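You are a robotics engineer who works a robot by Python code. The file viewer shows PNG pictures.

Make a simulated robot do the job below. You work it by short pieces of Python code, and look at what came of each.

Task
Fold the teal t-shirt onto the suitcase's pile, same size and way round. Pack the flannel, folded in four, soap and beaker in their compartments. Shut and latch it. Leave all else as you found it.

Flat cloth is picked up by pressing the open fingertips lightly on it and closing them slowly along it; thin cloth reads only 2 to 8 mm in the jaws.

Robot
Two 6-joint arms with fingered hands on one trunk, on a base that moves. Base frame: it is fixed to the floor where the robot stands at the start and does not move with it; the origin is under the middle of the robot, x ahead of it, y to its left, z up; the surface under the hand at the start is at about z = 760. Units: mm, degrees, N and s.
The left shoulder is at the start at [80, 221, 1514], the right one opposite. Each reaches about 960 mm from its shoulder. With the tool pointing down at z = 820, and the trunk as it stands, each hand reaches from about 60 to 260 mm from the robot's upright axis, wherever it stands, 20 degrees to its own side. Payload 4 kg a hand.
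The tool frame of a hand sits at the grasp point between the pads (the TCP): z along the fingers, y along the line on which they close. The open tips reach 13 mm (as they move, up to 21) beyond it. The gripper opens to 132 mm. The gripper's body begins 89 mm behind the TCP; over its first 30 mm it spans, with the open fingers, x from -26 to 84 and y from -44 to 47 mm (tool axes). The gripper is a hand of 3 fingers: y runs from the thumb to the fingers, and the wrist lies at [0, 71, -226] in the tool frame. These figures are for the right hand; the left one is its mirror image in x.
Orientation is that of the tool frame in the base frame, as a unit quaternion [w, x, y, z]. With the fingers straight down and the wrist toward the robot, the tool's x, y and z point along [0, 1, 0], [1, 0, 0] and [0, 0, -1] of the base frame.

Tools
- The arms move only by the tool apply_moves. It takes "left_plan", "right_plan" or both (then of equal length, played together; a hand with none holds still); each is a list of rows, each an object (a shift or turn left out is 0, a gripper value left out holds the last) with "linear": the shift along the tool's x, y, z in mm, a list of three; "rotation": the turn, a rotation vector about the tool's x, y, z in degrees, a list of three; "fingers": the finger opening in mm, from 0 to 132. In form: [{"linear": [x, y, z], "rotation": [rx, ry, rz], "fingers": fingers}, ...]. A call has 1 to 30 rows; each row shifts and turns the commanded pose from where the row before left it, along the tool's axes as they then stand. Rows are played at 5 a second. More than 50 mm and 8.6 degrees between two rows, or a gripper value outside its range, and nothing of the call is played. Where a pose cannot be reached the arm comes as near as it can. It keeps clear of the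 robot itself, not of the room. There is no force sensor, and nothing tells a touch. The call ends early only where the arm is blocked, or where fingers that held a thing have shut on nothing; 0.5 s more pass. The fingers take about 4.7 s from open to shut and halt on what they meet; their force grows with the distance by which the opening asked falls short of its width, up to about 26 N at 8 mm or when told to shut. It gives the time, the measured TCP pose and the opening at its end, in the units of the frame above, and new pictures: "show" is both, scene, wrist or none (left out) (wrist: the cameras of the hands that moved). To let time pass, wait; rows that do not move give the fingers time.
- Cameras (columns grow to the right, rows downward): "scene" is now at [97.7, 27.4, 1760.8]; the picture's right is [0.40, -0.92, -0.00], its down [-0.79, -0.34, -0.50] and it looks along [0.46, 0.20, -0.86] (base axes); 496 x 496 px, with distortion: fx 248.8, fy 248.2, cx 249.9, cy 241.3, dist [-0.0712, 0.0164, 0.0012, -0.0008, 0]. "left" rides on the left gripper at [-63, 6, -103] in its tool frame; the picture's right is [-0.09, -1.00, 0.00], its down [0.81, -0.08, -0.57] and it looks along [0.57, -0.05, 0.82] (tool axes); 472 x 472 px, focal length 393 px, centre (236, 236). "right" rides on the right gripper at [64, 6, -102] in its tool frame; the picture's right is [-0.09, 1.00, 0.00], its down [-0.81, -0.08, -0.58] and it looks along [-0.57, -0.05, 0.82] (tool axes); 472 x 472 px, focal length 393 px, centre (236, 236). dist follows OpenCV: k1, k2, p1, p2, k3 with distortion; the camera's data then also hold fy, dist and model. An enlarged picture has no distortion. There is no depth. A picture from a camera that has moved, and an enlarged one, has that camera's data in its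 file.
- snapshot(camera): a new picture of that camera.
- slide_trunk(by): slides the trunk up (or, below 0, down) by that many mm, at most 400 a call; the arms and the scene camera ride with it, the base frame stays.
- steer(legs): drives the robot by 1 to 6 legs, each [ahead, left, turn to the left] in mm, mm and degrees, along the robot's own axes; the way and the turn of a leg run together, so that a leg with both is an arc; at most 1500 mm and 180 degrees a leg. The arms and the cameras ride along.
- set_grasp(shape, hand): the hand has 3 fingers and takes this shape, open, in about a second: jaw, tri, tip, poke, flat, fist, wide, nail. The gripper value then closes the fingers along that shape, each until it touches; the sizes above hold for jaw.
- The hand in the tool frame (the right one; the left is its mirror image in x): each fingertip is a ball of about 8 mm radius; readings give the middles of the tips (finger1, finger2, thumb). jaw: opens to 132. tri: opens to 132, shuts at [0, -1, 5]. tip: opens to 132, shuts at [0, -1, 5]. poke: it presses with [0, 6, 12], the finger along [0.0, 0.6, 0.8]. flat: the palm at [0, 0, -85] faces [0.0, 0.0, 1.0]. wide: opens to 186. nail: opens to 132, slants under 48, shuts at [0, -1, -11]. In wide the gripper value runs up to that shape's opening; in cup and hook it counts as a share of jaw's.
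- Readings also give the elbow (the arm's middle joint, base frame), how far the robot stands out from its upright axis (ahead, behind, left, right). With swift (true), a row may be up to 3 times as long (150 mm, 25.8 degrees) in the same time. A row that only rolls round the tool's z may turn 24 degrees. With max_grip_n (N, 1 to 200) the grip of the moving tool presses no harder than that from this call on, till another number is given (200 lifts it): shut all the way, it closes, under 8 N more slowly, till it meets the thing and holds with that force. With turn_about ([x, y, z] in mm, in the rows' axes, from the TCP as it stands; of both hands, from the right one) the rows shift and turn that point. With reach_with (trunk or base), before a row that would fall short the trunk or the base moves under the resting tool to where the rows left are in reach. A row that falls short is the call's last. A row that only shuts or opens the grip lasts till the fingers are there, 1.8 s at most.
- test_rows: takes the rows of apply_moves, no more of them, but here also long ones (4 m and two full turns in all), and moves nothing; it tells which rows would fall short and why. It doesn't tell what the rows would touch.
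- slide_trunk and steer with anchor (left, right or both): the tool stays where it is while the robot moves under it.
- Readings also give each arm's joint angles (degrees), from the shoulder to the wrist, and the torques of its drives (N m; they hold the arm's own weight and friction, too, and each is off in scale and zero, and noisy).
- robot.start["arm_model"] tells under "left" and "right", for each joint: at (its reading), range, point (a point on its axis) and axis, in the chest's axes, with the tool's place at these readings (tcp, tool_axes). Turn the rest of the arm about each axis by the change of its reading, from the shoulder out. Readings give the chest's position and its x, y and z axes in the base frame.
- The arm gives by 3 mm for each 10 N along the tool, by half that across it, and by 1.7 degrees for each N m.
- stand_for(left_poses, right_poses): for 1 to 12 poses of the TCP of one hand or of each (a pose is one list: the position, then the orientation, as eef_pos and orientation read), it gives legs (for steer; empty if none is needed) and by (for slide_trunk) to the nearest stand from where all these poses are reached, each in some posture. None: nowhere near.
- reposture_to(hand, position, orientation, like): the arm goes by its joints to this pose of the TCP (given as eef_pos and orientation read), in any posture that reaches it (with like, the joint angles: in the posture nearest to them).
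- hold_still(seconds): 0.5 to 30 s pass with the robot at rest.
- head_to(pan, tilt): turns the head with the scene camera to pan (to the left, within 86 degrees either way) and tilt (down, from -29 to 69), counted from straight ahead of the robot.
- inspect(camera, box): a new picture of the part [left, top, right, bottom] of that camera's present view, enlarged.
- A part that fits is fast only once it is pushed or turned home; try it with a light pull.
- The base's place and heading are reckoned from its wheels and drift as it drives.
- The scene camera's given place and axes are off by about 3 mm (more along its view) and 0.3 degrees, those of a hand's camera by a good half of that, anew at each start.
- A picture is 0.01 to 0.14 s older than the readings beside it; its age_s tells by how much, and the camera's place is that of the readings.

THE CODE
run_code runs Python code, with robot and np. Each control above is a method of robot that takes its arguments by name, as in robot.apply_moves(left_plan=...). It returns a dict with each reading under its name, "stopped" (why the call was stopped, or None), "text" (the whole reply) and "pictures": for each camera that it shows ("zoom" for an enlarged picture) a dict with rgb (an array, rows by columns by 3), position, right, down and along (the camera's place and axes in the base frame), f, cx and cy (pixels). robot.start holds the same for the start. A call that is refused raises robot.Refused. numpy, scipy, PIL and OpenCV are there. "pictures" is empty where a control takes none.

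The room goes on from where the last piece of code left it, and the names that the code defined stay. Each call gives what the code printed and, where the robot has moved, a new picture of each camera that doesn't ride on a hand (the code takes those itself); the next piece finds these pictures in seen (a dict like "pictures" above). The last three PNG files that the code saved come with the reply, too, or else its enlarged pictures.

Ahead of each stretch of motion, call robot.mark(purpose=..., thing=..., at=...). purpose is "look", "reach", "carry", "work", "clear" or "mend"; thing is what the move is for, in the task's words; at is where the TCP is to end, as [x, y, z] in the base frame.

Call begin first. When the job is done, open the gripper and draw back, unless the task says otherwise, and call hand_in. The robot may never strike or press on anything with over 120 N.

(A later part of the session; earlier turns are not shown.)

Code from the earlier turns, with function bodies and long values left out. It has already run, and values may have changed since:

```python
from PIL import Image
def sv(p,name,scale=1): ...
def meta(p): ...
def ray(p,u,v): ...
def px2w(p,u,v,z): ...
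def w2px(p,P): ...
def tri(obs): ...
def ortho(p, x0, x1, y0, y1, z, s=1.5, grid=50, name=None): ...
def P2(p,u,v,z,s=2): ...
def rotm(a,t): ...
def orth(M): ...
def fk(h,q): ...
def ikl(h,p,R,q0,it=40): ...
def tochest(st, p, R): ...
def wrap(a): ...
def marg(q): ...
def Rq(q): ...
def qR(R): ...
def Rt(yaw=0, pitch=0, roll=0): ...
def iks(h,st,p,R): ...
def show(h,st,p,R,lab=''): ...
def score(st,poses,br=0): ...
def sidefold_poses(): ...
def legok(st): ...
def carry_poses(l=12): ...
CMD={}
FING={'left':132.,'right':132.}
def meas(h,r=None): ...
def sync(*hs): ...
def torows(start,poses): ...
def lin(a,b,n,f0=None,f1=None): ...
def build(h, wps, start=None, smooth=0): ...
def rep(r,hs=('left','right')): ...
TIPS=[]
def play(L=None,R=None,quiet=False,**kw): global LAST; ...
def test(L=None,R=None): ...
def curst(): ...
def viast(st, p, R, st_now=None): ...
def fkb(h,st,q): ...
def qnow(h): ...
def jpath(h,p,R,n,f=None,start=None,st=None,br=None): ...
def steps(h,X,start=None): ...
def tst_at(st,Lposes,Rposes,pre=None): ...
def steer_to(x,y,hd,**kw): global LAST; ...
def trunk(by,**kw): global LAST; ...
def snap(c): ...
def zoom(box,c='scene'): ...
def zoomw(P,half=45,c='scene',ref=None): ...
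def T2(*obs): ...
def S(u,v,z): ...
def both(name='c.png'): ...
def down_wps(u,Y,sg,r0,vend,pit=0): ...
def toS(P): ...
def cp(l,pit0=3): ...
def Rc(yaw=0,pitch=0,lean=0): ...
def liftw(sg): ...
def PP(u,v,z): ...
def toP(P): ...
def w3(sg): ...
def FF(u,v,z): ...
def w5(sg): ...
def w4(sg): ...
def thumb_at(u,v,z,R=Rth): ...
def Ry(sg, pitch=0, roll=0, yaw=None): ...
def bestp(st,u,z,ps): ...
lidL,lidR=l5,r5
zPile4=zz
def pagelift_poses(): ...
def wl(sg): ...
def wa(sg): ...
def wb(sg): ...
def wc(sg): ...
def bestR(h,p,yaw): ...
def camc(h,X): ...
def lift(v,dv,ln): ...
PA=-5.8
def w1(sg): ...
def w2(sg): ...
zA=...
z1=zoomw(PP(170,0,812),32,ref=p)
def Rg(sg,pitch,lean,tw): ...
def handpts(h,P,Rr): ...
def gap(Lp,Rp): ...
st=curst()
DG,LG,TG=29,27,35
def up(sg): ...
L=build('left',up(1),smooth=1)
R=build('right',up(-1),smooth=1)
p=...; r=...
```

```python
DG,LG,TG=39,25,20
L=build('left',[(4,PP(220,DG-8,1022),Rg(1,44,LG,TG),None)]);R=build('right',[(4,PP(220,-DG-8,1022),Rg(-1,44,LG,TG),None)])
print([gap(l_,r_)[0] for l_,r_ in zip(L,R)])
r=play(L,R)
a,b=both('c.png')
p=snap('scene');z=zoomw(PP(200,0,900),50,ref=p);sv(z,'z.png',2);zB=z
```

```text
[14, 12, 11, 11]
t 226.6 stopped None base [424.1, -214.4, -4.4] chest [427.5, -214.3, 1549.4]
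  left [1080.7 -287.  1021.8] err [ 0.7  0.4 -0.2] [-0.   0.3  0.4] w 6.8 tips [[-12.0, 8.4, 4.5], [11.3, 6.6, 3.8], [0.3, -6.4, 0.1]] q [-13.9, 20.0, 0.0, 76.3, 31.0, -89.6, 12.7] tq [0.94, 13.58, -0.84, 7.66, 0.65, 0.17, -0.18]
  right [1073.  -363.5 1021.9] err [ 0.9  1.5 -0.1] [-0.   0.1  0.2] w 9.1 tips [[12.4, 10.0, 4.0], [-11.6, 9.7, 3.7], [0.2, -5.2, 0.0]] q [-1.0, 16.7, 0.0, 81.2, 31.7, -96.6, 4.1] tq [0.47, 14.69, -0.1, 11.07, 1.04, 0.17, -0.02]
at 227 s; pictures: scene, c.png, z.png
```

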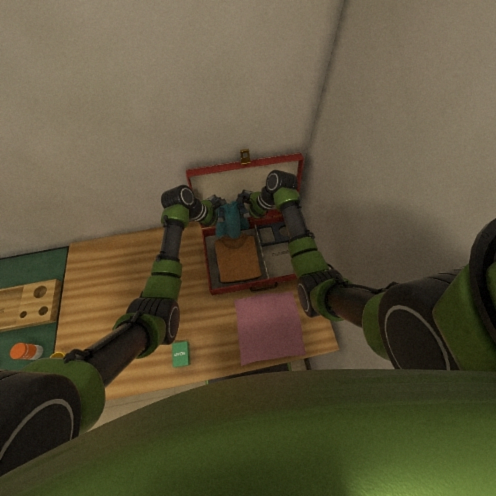

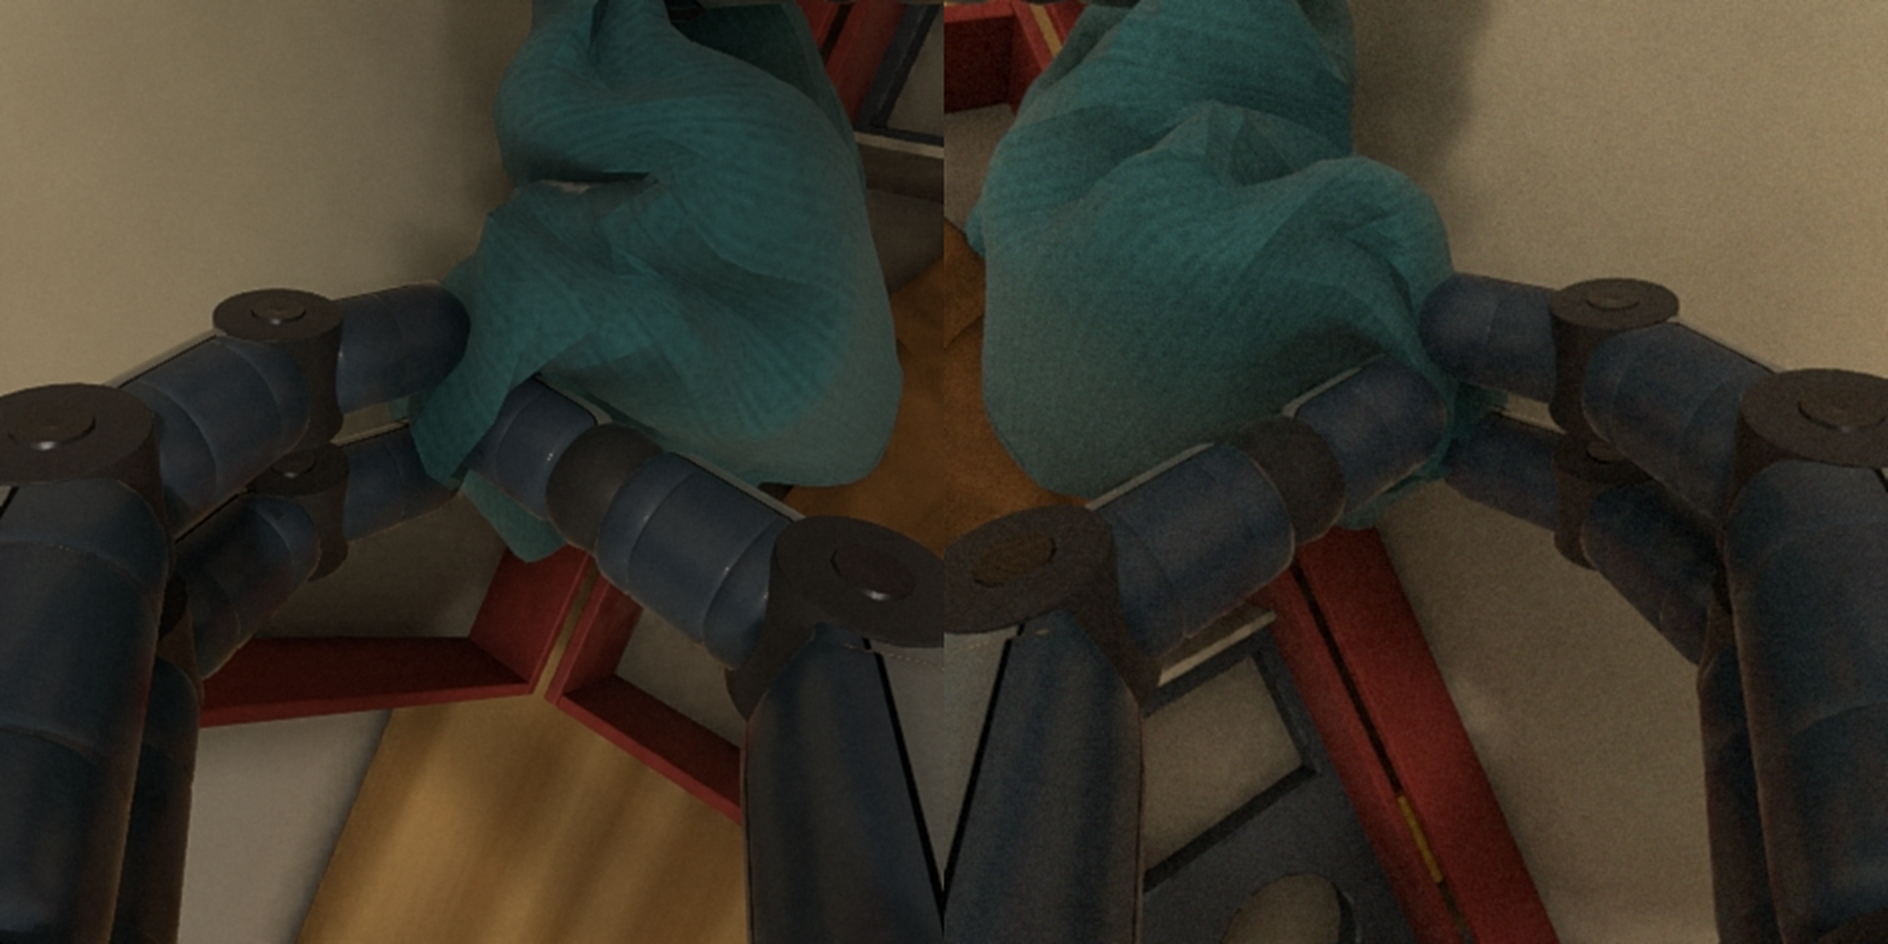

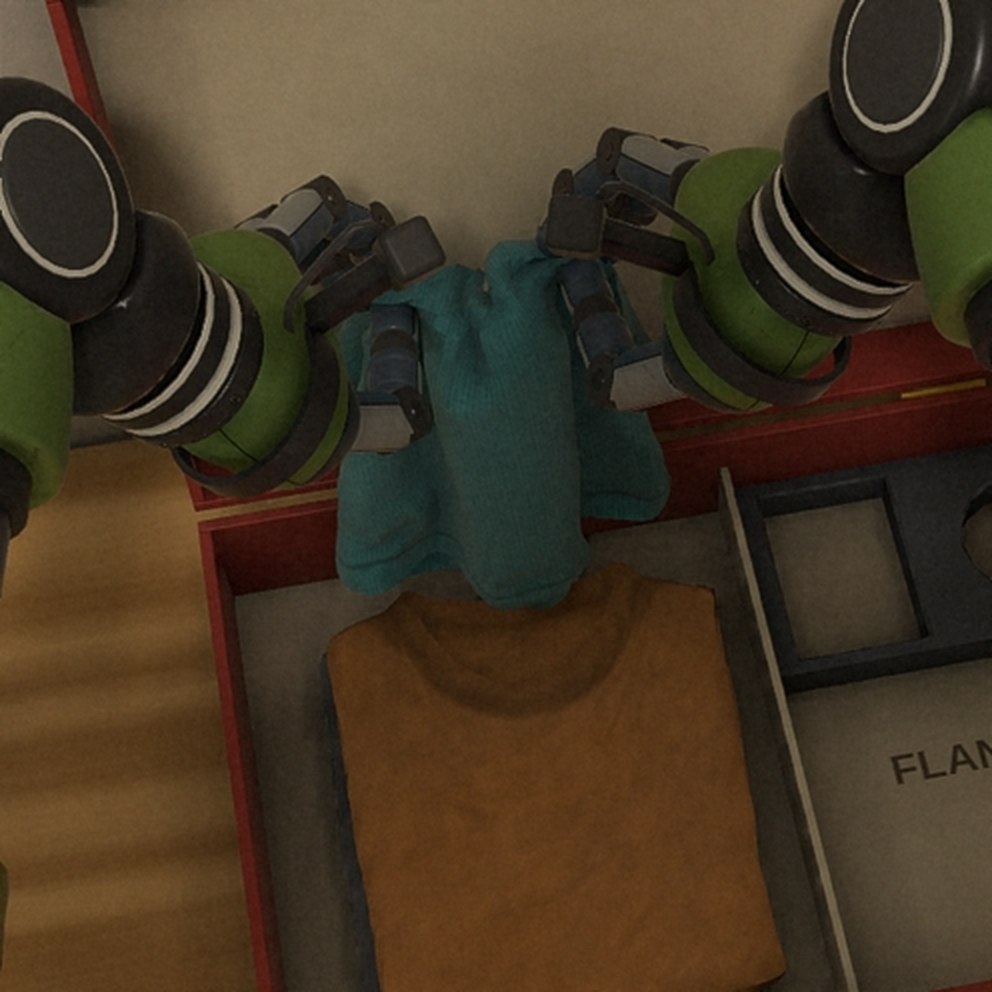

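```python
def dn(sg): return [(2,PP(223,sg*39-8,1007),Rg(sg,44,25,20),None),(3,PP(186,sg*40-8,973),Rg(sg,40,24,19),None),(6,PP(70,sg*56-6,872),Rg(sg,26,18,6),None),(4,PP(16,sg*63.3-4,841),Rg(sg,16,16,0),None)]
L=build('left',dn(1));R=build('right',dn(-1))
print(steps('left',L),steps('right',R),[gap(l_,r_)[0] for l_,r_ in zip(L,R)])
r=robot.test_rows(left_plan=torows(CMD['left'],L),right_plan=torows(CMD['right'],R));print(r['text'])
if 'every row is in reach' in r['text']:
    robot.mark(purpose='carry',thing='teal t-shirt',at=[float(v) for v in L[-1][0]])
    r=play(L,R)
    a,b=both('c.png')
    p=snap('scene');z=zoomw(PP(110,0,820),50,ref=p);sv(z,'z.png',2);zA=z
    ortho(zA,800,1150,-480,-130,812,s=2.5,name='o.png')
```

```text
(np.float64(25.8), np.float64(2.7)) (np.float64(25.7), np.float64(2.7)) [11, 11, 10, 9, 8, 8, 8, 8, 8, 8, 7, 9, 10, 11, 12]
every row is in reach
left fingertips at the last pose, as now bent (base frame): [[887.0, -252.0, 842.0], [890.0, -229.0, 836.0], [875.0, -238.0, 838.0]]
right fingertips at the last pose, as now bent (base frame): [[877.0, -352.0, 843.0], [878.0, -376.0, 837.0], [863.0, -364.0, 840.0]]
t 230.2 stopped None base [424.1, -214.4, -4.4] chest [426.0, -214.1, 1549.4]
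  left [ 880.  -238.1  840.6] err [ 0.1  0.5 -0.4] [-0.  -0.1 -0.3] w 6.8 tips [[-12.0, 8.4, 4.5], [11.3, 6.6, 3.8], [0.3, -6.4, 0.1]] q [-20.8, 7.5, 0.0, 69.7, 19.8, -96.5, 10.5] tq [0.54, 9.2, -0.72, 6.44, 0.3, -0.46, -0.15]
  right [ 867.1 -364.2  841. ] err [-0.   0.4  0. ] [-0.1  0.2  0.3] w 8.7 tips [[12.4, 8.2, 3.4], [-11.9, 9.2, 4.0], [0.2, -5.2, 0.0]] q [-6.7, 2.8, 0.0, 75.5, 15.6, -101.3, -0.1] tq [-1.09, 9.2, -0.07, 8.72, 0.43, -0.32, 0.15]
at 230 s; pictures: scene, c.png, z.png, o.png
```

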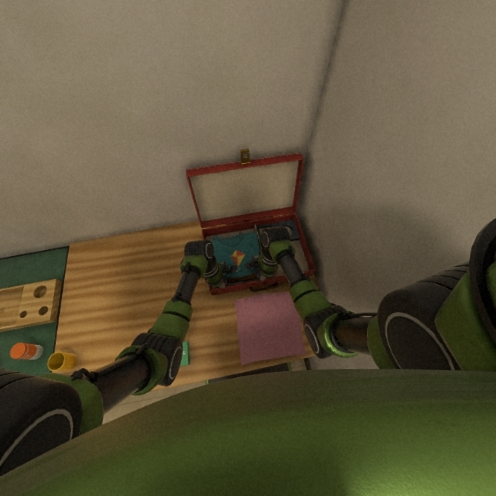

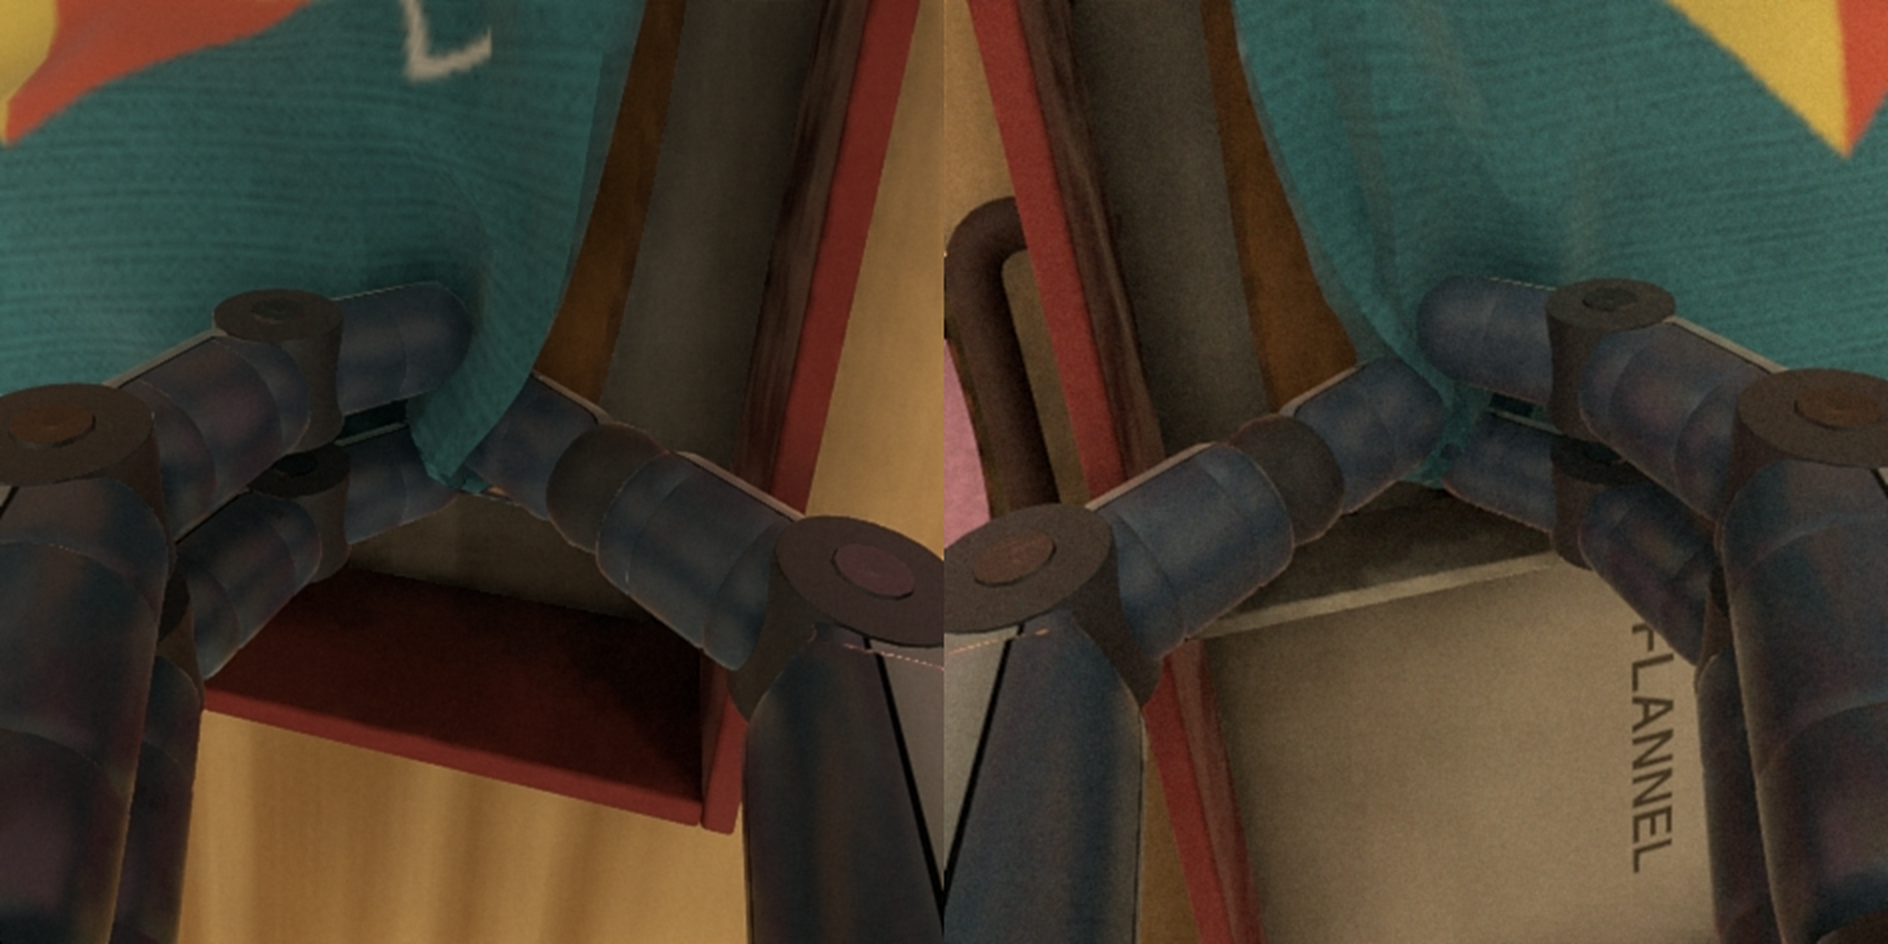

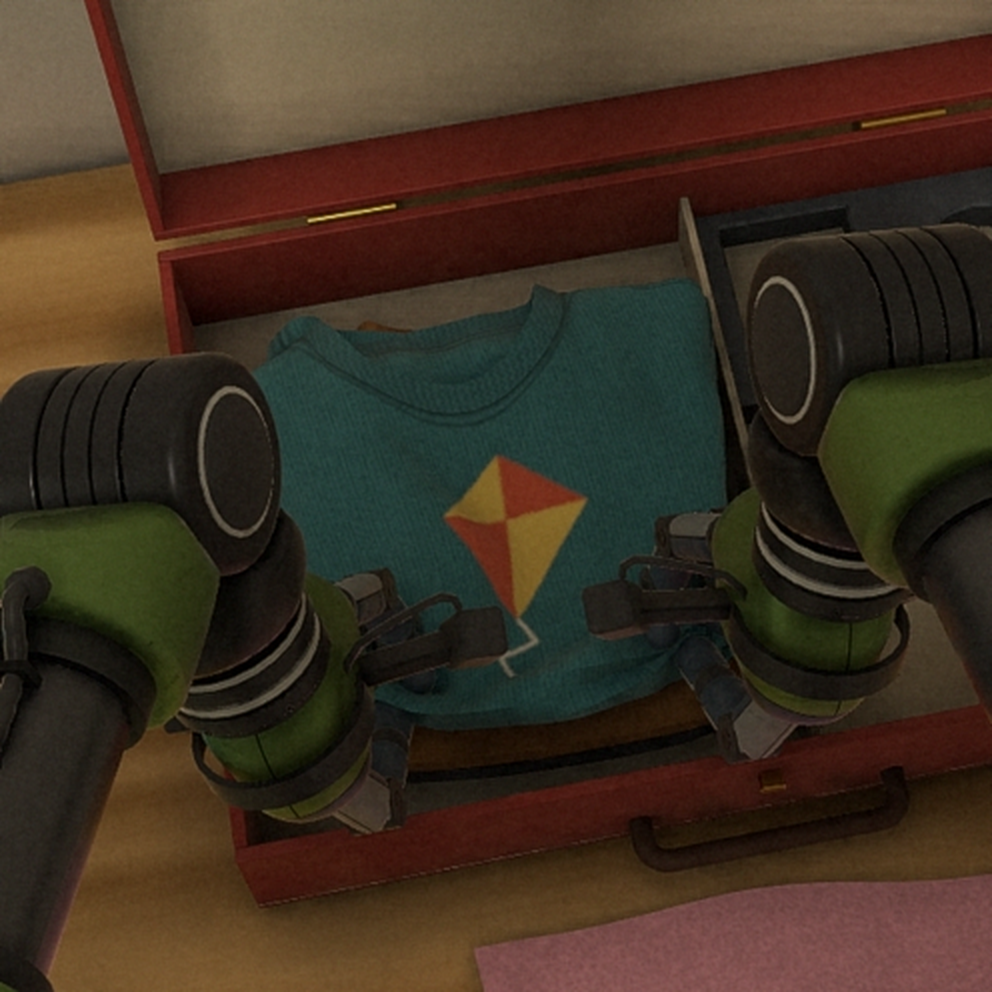

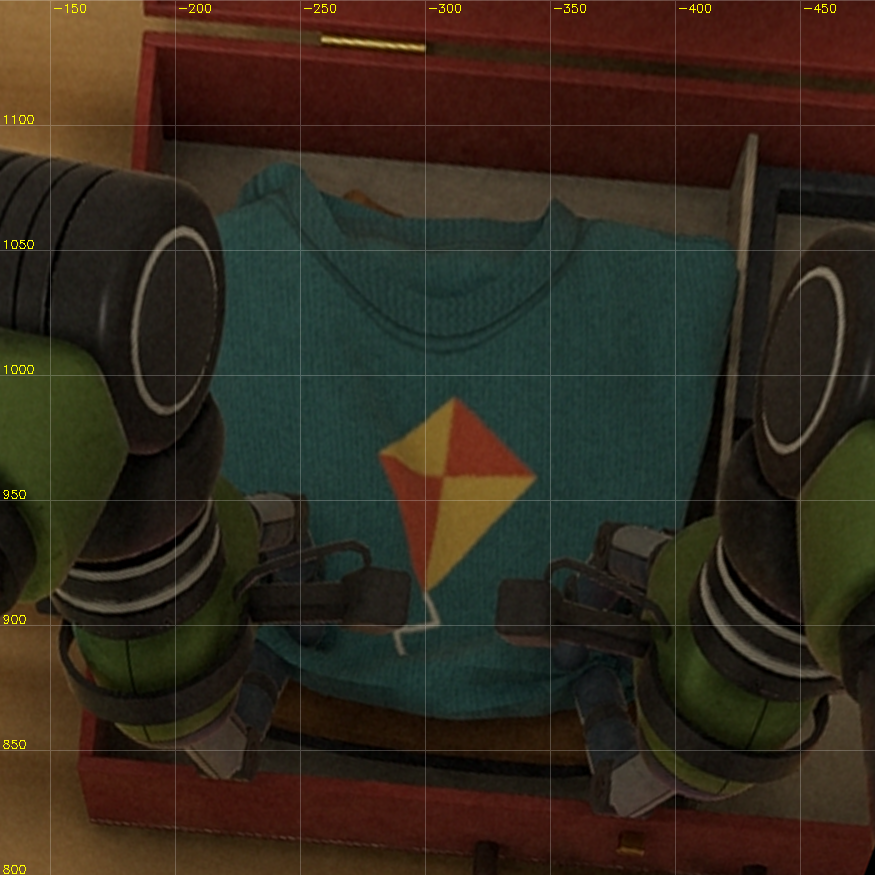

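```python
robot.mark(purpose='look',thing='teal t-shirt',at=[float(v) for v in CMD['left'][0]])
r=robot.head_to(pan=-60,tilt=62);LAST=r
p=snap('scene');print(p['position'])
z=zoomw(PP(130,0,820),50,ref=p);sv(z,'z.png',2);zC=z
ortho(zC,800,1150,-480,-130,812,s=2.5,name='o.png');
```

```text
[ 484.2 -274.7 1793.6]
at 232 s; pictures: scene, z.png, o.png
```

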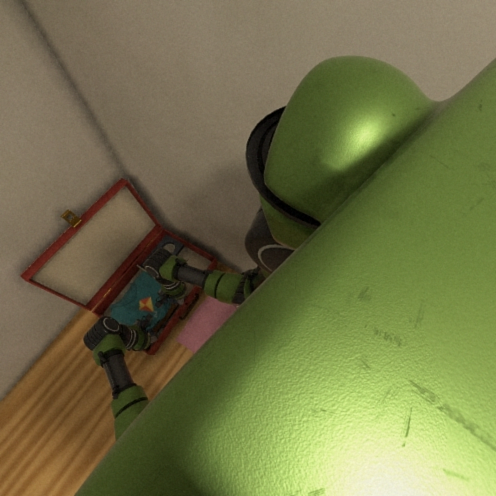

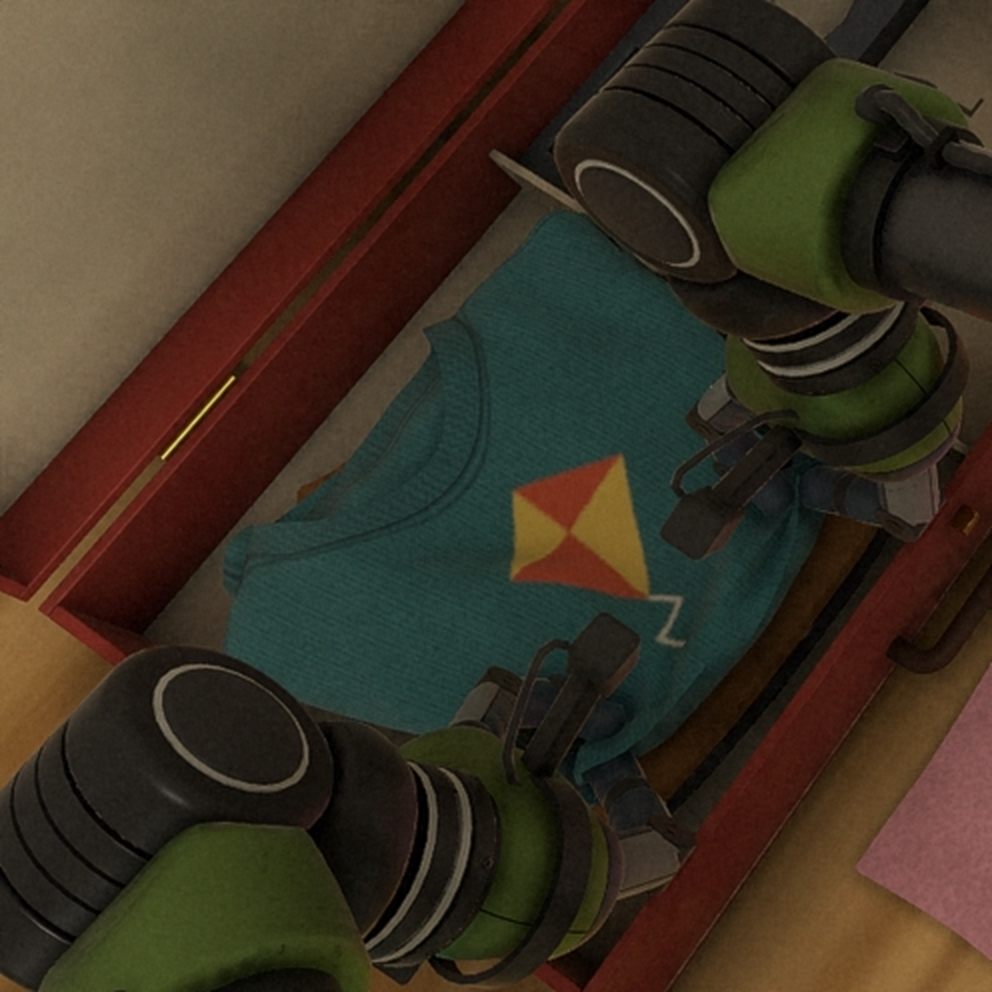

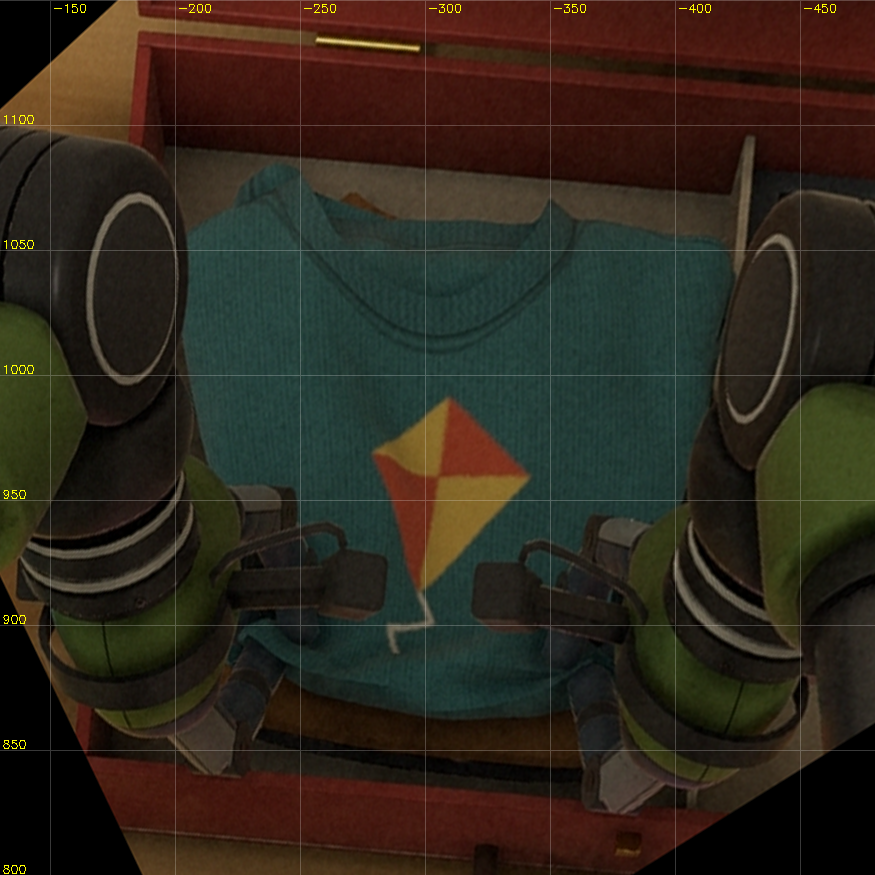

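```python
import linecache
ks=[k for k in linecache.cache if not k.startswith('/')]
print(len(ks),ks[:3],ks[-3:])
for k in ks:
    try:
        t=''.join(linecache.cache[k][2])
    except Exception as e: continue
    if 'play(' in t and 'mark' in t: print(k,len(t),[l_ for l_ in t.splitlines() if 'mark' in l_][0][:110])
```

```text
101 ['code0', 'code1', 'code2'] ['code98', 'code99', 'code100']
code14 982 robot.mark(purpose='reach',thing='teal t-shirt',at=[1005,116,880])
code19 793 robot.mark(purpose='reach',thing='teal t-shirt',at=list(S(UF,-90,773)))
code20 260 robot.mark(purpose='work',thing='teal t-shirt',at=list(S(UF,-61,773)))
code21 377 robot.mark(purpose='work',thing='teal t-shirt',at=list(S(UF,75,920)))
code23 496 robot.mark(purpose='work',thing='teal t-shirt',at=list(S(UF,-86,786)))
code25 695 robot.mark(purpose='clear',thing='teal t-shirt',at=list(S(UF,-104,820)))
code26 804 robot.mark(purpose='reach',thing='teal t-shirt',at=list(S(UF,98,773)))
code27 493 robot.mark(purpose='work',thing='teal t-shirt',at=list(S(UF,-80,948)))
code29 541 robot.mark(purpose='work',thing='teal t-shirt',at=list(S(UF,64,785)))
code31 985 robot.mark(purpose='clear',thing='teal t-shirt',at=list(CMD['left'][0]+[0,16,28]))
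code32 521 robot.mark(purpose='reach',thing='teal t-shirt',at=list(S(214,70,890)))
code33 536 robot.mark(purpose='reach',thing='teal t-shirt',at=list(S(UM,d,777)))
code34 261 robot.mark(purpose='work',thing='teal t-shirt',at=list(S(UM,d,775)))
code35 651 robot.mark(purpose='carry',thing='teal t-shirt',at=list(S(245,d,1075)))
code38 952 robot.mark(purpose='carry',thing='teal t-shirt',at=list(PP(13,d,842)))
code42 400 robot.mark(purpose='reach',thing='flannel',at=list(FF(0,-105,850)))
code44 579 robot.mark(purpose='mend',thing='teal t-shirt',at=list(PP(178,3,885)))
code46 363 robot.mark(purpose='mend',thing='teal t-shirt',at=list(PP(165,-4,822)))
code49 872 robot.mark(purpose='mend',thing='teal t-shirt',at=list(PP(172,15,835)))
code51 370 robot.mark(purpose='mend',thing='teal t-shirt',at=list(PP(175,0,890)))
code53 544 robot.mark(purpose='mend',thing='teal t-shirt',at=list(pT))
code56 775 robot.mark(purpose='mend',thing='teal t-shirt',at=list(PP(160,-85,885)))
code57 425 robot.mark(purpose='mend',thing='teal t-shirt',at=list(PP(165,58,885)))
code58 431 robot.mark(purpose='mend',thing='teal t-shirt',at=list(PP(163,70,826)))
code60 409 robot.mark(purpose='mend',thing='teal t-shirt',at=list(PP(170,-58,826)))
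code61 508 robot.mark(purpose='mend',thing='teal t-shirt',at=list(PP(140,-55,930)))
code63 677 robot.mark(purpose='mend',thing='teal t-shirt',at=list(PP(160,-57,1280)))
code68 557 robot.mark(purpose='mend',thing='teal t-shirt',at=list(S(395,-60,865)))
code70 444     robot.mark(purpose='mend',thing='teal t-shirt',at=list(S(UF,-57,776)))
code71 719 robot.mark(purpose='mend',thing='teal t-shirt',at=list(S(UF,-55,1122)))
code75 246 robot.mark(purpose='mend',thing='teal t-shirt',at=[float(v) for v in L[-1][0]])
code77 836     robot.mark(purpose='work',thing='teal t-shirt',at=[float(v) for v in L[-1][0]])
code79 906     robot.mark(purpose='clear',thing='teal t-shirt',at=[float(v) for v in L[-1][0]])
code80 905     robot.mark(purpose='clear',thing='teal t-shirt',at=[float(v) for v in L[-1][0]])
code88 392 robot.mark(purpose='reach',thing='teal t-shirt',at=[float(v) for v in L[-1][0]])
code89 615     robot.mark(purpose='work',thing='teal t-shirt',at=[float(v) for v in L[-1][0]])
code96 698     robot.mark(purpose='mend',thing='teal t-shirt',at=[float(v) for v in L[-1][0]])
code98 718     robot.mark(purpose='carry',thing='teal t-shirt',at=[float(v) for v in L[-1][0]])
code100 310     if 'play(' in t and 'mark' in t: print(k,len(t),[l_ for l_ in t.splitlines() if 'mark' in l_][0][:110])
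at 232 s; pictures: none, as the robot has not moved
```

```python
sv(zPile4,'a.png',2)
Image.fromarray(np.hstack([lidL['rgb'],lidR['rgb']])).resize((1888,944),Image.LANCZOS).save('b.png')
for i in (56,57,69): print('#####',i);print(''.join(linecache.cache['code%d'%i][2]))
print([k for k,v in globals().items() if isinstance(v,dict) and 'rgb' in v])
```

```text
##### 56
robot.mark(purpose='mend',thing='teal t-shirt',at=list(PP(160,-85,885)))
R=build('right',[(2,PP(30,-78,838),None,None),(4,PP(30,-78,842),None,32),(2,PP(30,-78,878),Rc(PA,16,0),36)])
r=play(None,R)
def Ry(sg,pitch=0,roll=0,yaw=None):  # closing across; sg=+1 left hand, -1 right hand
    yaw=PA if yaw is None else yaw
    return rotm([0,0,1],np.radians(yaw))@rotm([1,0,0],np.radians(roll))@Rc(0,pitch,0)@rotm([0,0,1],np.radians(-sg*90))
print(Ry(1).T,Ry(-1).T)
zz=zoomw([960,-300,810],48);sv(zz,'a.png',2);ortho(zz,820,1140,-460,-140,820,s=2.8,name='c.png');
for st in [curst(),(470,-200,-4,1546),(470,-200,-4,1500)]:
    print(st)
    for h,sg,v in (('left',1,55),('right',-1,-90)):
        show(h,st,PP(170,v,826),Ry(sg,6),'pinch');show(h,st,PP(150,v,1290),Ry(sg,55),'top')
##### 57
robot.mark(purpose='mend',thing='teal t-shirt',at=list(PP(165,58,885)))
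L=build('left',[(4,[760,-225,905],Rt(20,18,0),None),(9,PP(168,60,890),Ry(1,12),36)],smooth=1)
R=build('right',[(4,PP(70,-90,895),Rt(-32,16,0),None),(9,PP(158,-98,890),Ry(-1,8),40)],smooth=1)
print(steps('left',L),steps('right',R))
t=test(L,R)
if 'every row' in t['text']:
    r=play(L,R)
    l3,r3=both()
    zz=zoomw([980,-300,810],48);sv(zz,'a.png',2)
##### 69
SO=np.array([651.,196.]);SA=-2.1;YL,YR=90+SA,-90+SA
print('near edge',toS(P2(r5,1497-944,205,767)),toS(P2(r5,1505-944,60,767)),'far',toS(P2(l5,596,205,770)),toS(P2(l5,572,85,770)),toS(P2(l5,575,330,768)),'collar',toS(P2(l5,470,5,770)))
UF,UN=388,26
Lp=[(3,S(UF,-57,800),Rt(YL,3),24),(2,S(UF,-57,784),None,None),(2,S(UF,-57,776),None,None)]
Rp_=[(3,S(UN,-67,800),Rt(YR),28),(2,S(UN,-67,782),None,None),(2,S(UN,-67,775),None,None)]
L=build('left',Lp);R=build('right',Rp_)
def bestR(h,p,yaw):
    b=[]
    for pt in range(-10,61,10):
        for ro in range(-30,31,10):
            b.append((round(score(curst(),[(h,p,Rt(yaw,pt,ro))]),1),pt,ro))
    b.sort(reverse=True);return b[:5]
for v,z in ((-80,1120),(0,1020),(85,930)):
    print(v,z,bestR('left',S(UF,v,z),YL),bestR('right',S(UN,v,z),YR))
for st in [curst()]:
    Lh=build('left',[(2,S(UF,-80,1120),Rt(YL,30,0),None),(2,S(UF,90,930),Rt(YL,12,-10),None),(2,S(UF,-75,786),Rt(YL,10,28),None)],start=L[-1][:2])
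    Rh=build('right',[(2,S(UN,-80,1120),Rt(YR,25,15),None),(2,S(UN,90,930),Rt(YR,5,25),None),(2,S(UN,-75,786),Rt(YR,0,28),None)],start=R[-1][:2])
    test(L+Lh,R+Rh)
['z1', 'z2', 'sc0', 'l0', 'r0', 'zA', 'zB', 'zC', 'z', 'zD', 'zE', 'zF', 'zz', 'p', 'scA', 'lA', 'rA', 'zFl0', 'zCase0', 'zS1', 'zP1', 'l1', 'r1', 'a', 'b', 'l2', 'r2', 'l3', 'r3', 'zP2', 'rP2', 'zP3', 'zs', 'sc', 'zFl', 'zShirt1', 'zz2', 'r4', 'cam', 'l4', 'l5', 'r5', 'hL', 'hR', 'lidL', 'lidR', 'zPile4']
at 232 s; pictures: a.png, b.png
```

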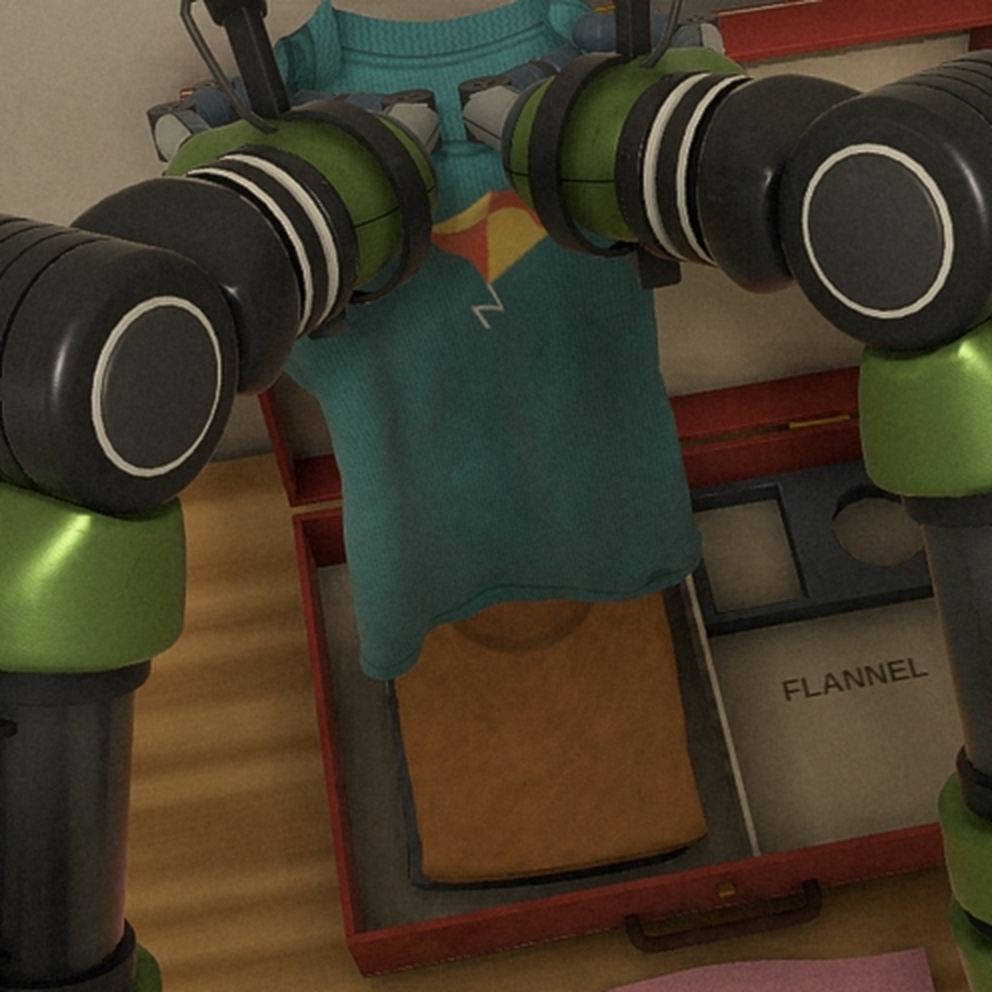

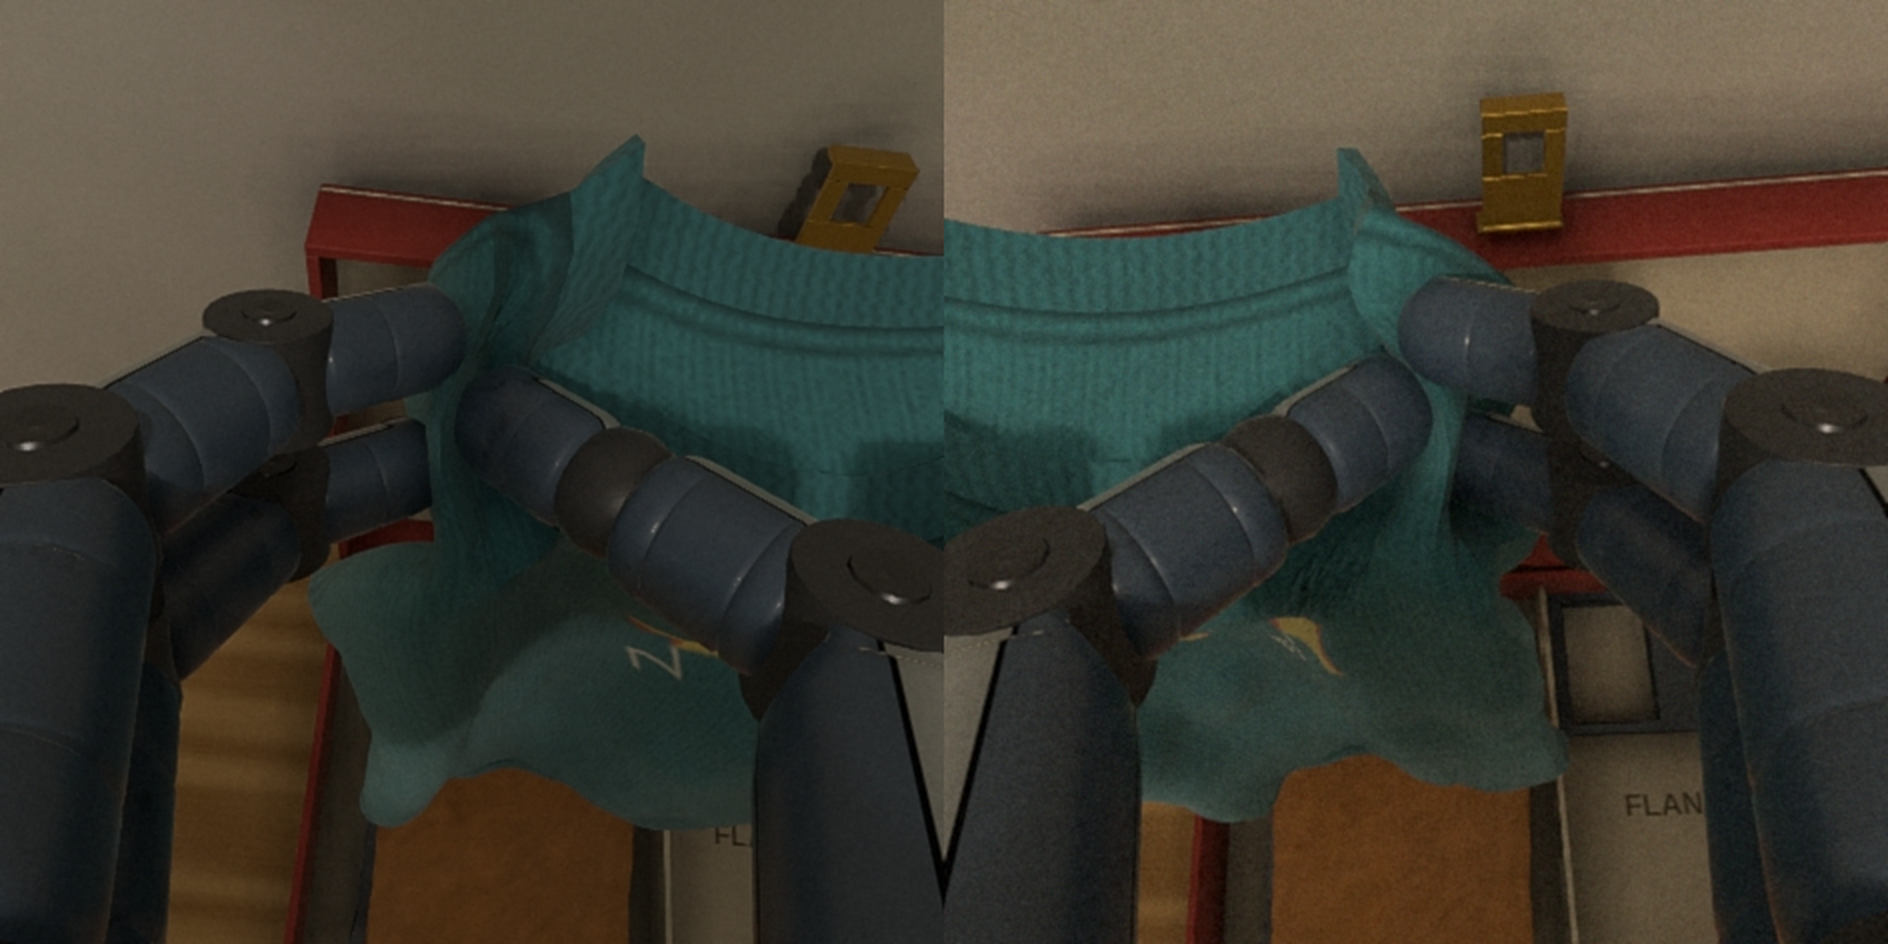

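```python
print([ (h,w) for h,w,_ in TIPS][-60:-25])
print('collar',[toP(P2(zA,*uv,815)).tolist() for uv in [(300,318),(535,284),(460,423),(570,292),(695,282),(498,456)]])
def rel(sg): return [(4,PP(15,sg*63.3-4,847),None,30),(3,PP(-18,sg*68-4,888),Rg(sg,18,14,0),30)]
L=build('left',rel(1));R=build('right',rel(-1))
FING_=dict(FING)
L2=jpath('left',PP(160,72,888),Ry(1,12,0),12,f=None,start=L[-1][:2]);R2=jpath('right',PP(190,-66,888),Ry(-1,12,5),12,f=None,start=R[-1][:2])
L+=[(a_,b_,26) for a_,b_,_ in L2];R+=[(a_,b_,26) for a_,b_,_ in R2]
print(steps('left',L),steps('right',R));print([gap(l_,r_) for l_,r_ in zip(L,R)])
for l_,r_ in zip(L[6:],R[6:]): print(toP(l_[0]),round(l_[0][2]),toP(r_[0]),round(r_[0][2]),[round(marg(iks(h,curst(),x[0],x[1])[0])) for h,x in(('left',l_),('right',r_))])
r=robot.test_rows(left_plan=torows(CMD['left'],L),right_plan=torows(CMD['right'],R));print(r['text'])
```

```text
[('right', 40.5), ('right', 131.7), ('right', 132.1), ('right', 56.6), ('right', 131.1), ('right', 131.5), ('right', 131.5), ('right', 130.7), ('right', 35.7), ('right', 17.1), ('right', 13.3), ('right', 35.0), ('left', 35.5), ('right', 38.0), ('left', 36.5), ('left', 14.1), ('left', 13.5), ('right', 32.5), ('left', 13.5), ('right', 11.6), ('left', 13.5), ('right', 10.4), ('left', 13.5), ('right', 9.3), ('left', 13.3), ('right', 9.1), ('left', 13.3), ('right', 8.9), ('left', 13.3), ('right', 8.7), ('left', 35.5), ('right', 36.7), ('left', 25.1), ('right', 27.6), ('left', 15.6)]
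collar [[218.0, 74.9], [215.6, -33.8], [151.2, 11.3], [208.4, -48.9], [202.8, -106.5], [131.8, -2.8]]
(np.float64(20.2), np.float64(8.2)) (np.float64(23.4), np.float64(8.6))
[(12, 11, 11), (12, 11, 11), (12, 11, 11), (12, 11, 11), (12, 11, 11), (13, 11, 11), (13, 11, 11), (6, 11, 11), (3, 11, 11), (2, 11, 11), (5, 11, 11), (11, 11, 11), (19, 11, 11), (30, 11, 11), (44, 11, 11), (54, 5, 5), (52, 5, 5), (50, 5, 5), (50, 5, 5)]
[-18.  64.] 888 [-18. -72.] 888 [11, 7]
[ 2.  63.2] 886 [  5.1 -70.2] 884 [14, 10]
[21.1 63.2] 884 [ 27.2 -69.1] 881 [18, 13]
[39.1 63.9] 883 [ 48.2 -68.6] 879 [21, 16]
[56.  64.9] 882 [ 68.  -68.5] 878 [24, 19]
[71.9 66.3] 882 [ 86.7 -68.8] 877 [28, 22]
[86.8 67.8] 881 [104.3 -69.1] 876 [31, 25]
[100.7  69.3] 881 [120.7 -69.4] 876 [34, 29]
[113.7  70.6] 882 [136.2 -69.6] 877 [38, 32]
[126.   71.6] 883 [150.7 -69.4] 879 [41, 35]
[137.7  72.3] 884 [164.3 -68.8] 881 [44, 38]
[149.   72.4] 886 [177.4 -67.7] 884 [47, 41]
[160.  72.] 888 [190. -66.] 888 [51, 44]
every row is in reach
left fingertips at the last pose, as now bent (base frame): [[1038.0, -234.0, 886.0], [1015.0, -232.0, 881.0], [1024.0, -246.0, 887.0]]
right fingertips at the last pose, as now bent (base frame): [[1052.0, -389.0, 887.0], [1029.0, -388.0, 881.0], [1041.0, -375.0, 889.0]]
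at 232 s; pictures: scene
```

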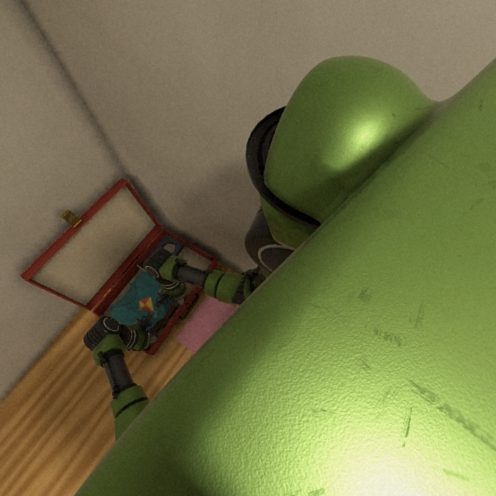

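```python
r=robot.head_to(pan=-12,tilt=62);LAST=r
def bul(X,sg):
    n=len(X);ey=PP(0,1,0)-PP(0,0,0)
    return [(a_+ey*sg*14*np.sin(np.pi*min(1,(i+1)/n*1.15))+np.array([0,0,6*np.sin(np.pi*(i+1)/n)]),b_,26) for i,(a_,b_,_) in enumerate(X)]
L=build('left',rel(1));R=build('right',rel(-1))
L2=bul(jpath('left',PP(160,72,888),Ry(1,12,0),13,start=L[-1][:2]),1);R2=bul(jpath('right',PP(190,-66,888),Ry(-1,12,5),13,start=R[-1][:2]),-1)
print(steps('left',L+L2),steps('right',R+R2),[gap(l_,r_)[0] for l_,r_ in zip(L+L2,R+R2)])
robot.mark(purpose='mend',thing='teal t-shirt',at=[float(v) for v in R2[-1][0]])
r=play(L+L2,R+R2)
a,b=both('c.png')
p=snap('scene');z=zoomw(PP(110,0,820),50,ref=p);sv(z,'z.png',2);zD=z
ortho(zD,800,1150,-480,-130,812,s=2.5,name='o.png');
```

```text
(np.float64(18.8), np.float64(7.6)) (np.float64(21.5), np.float64(7.9)) [12, 12, 12, 12, 12, 13, 13, 14, 18, 23, 29, 35, 42, 50, 57, 65, 63, 54, 50, 50]
t 238.0 stopped None base [424.1, -214.4, -4.4] chest [428.2, -214.4, 1549.4]
  left [1025.3 -240.5  887.9] err [ 0.8  0.  -0.1] [-0.1  0.   0. ] w 26.0 tips [[-11.9, 22.0, 5.4], [12.2, 20.9, 6.0], [-0.6, -22.0, 4.0]] q [-15.0, 19.4, 0.0, 60.4, 40.8, -64.1, 86.1] tq [1.06, 12.88, -0.64, 7.28, 0.6, 0.09, -0.11]
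  right [1041.1 -380.4  887.9] err [ 0.7  0.5 -0.1] [-0.   0.2  0.3] w 24.7 tips [[12.4, 21.0, 4.6], [-12.3, 21.2, 4.8], [0.1, -21.7, 5.1]] q [-1.9, 21.4, 0.0, 56.2, 47.6, -70.3, 74.9] tq [-0.81, 15.51, -0.07, 10.15, 1.14, 0.17, 0.14]
at 238 s; pictures: scene, c.png, z.png, o.png
```

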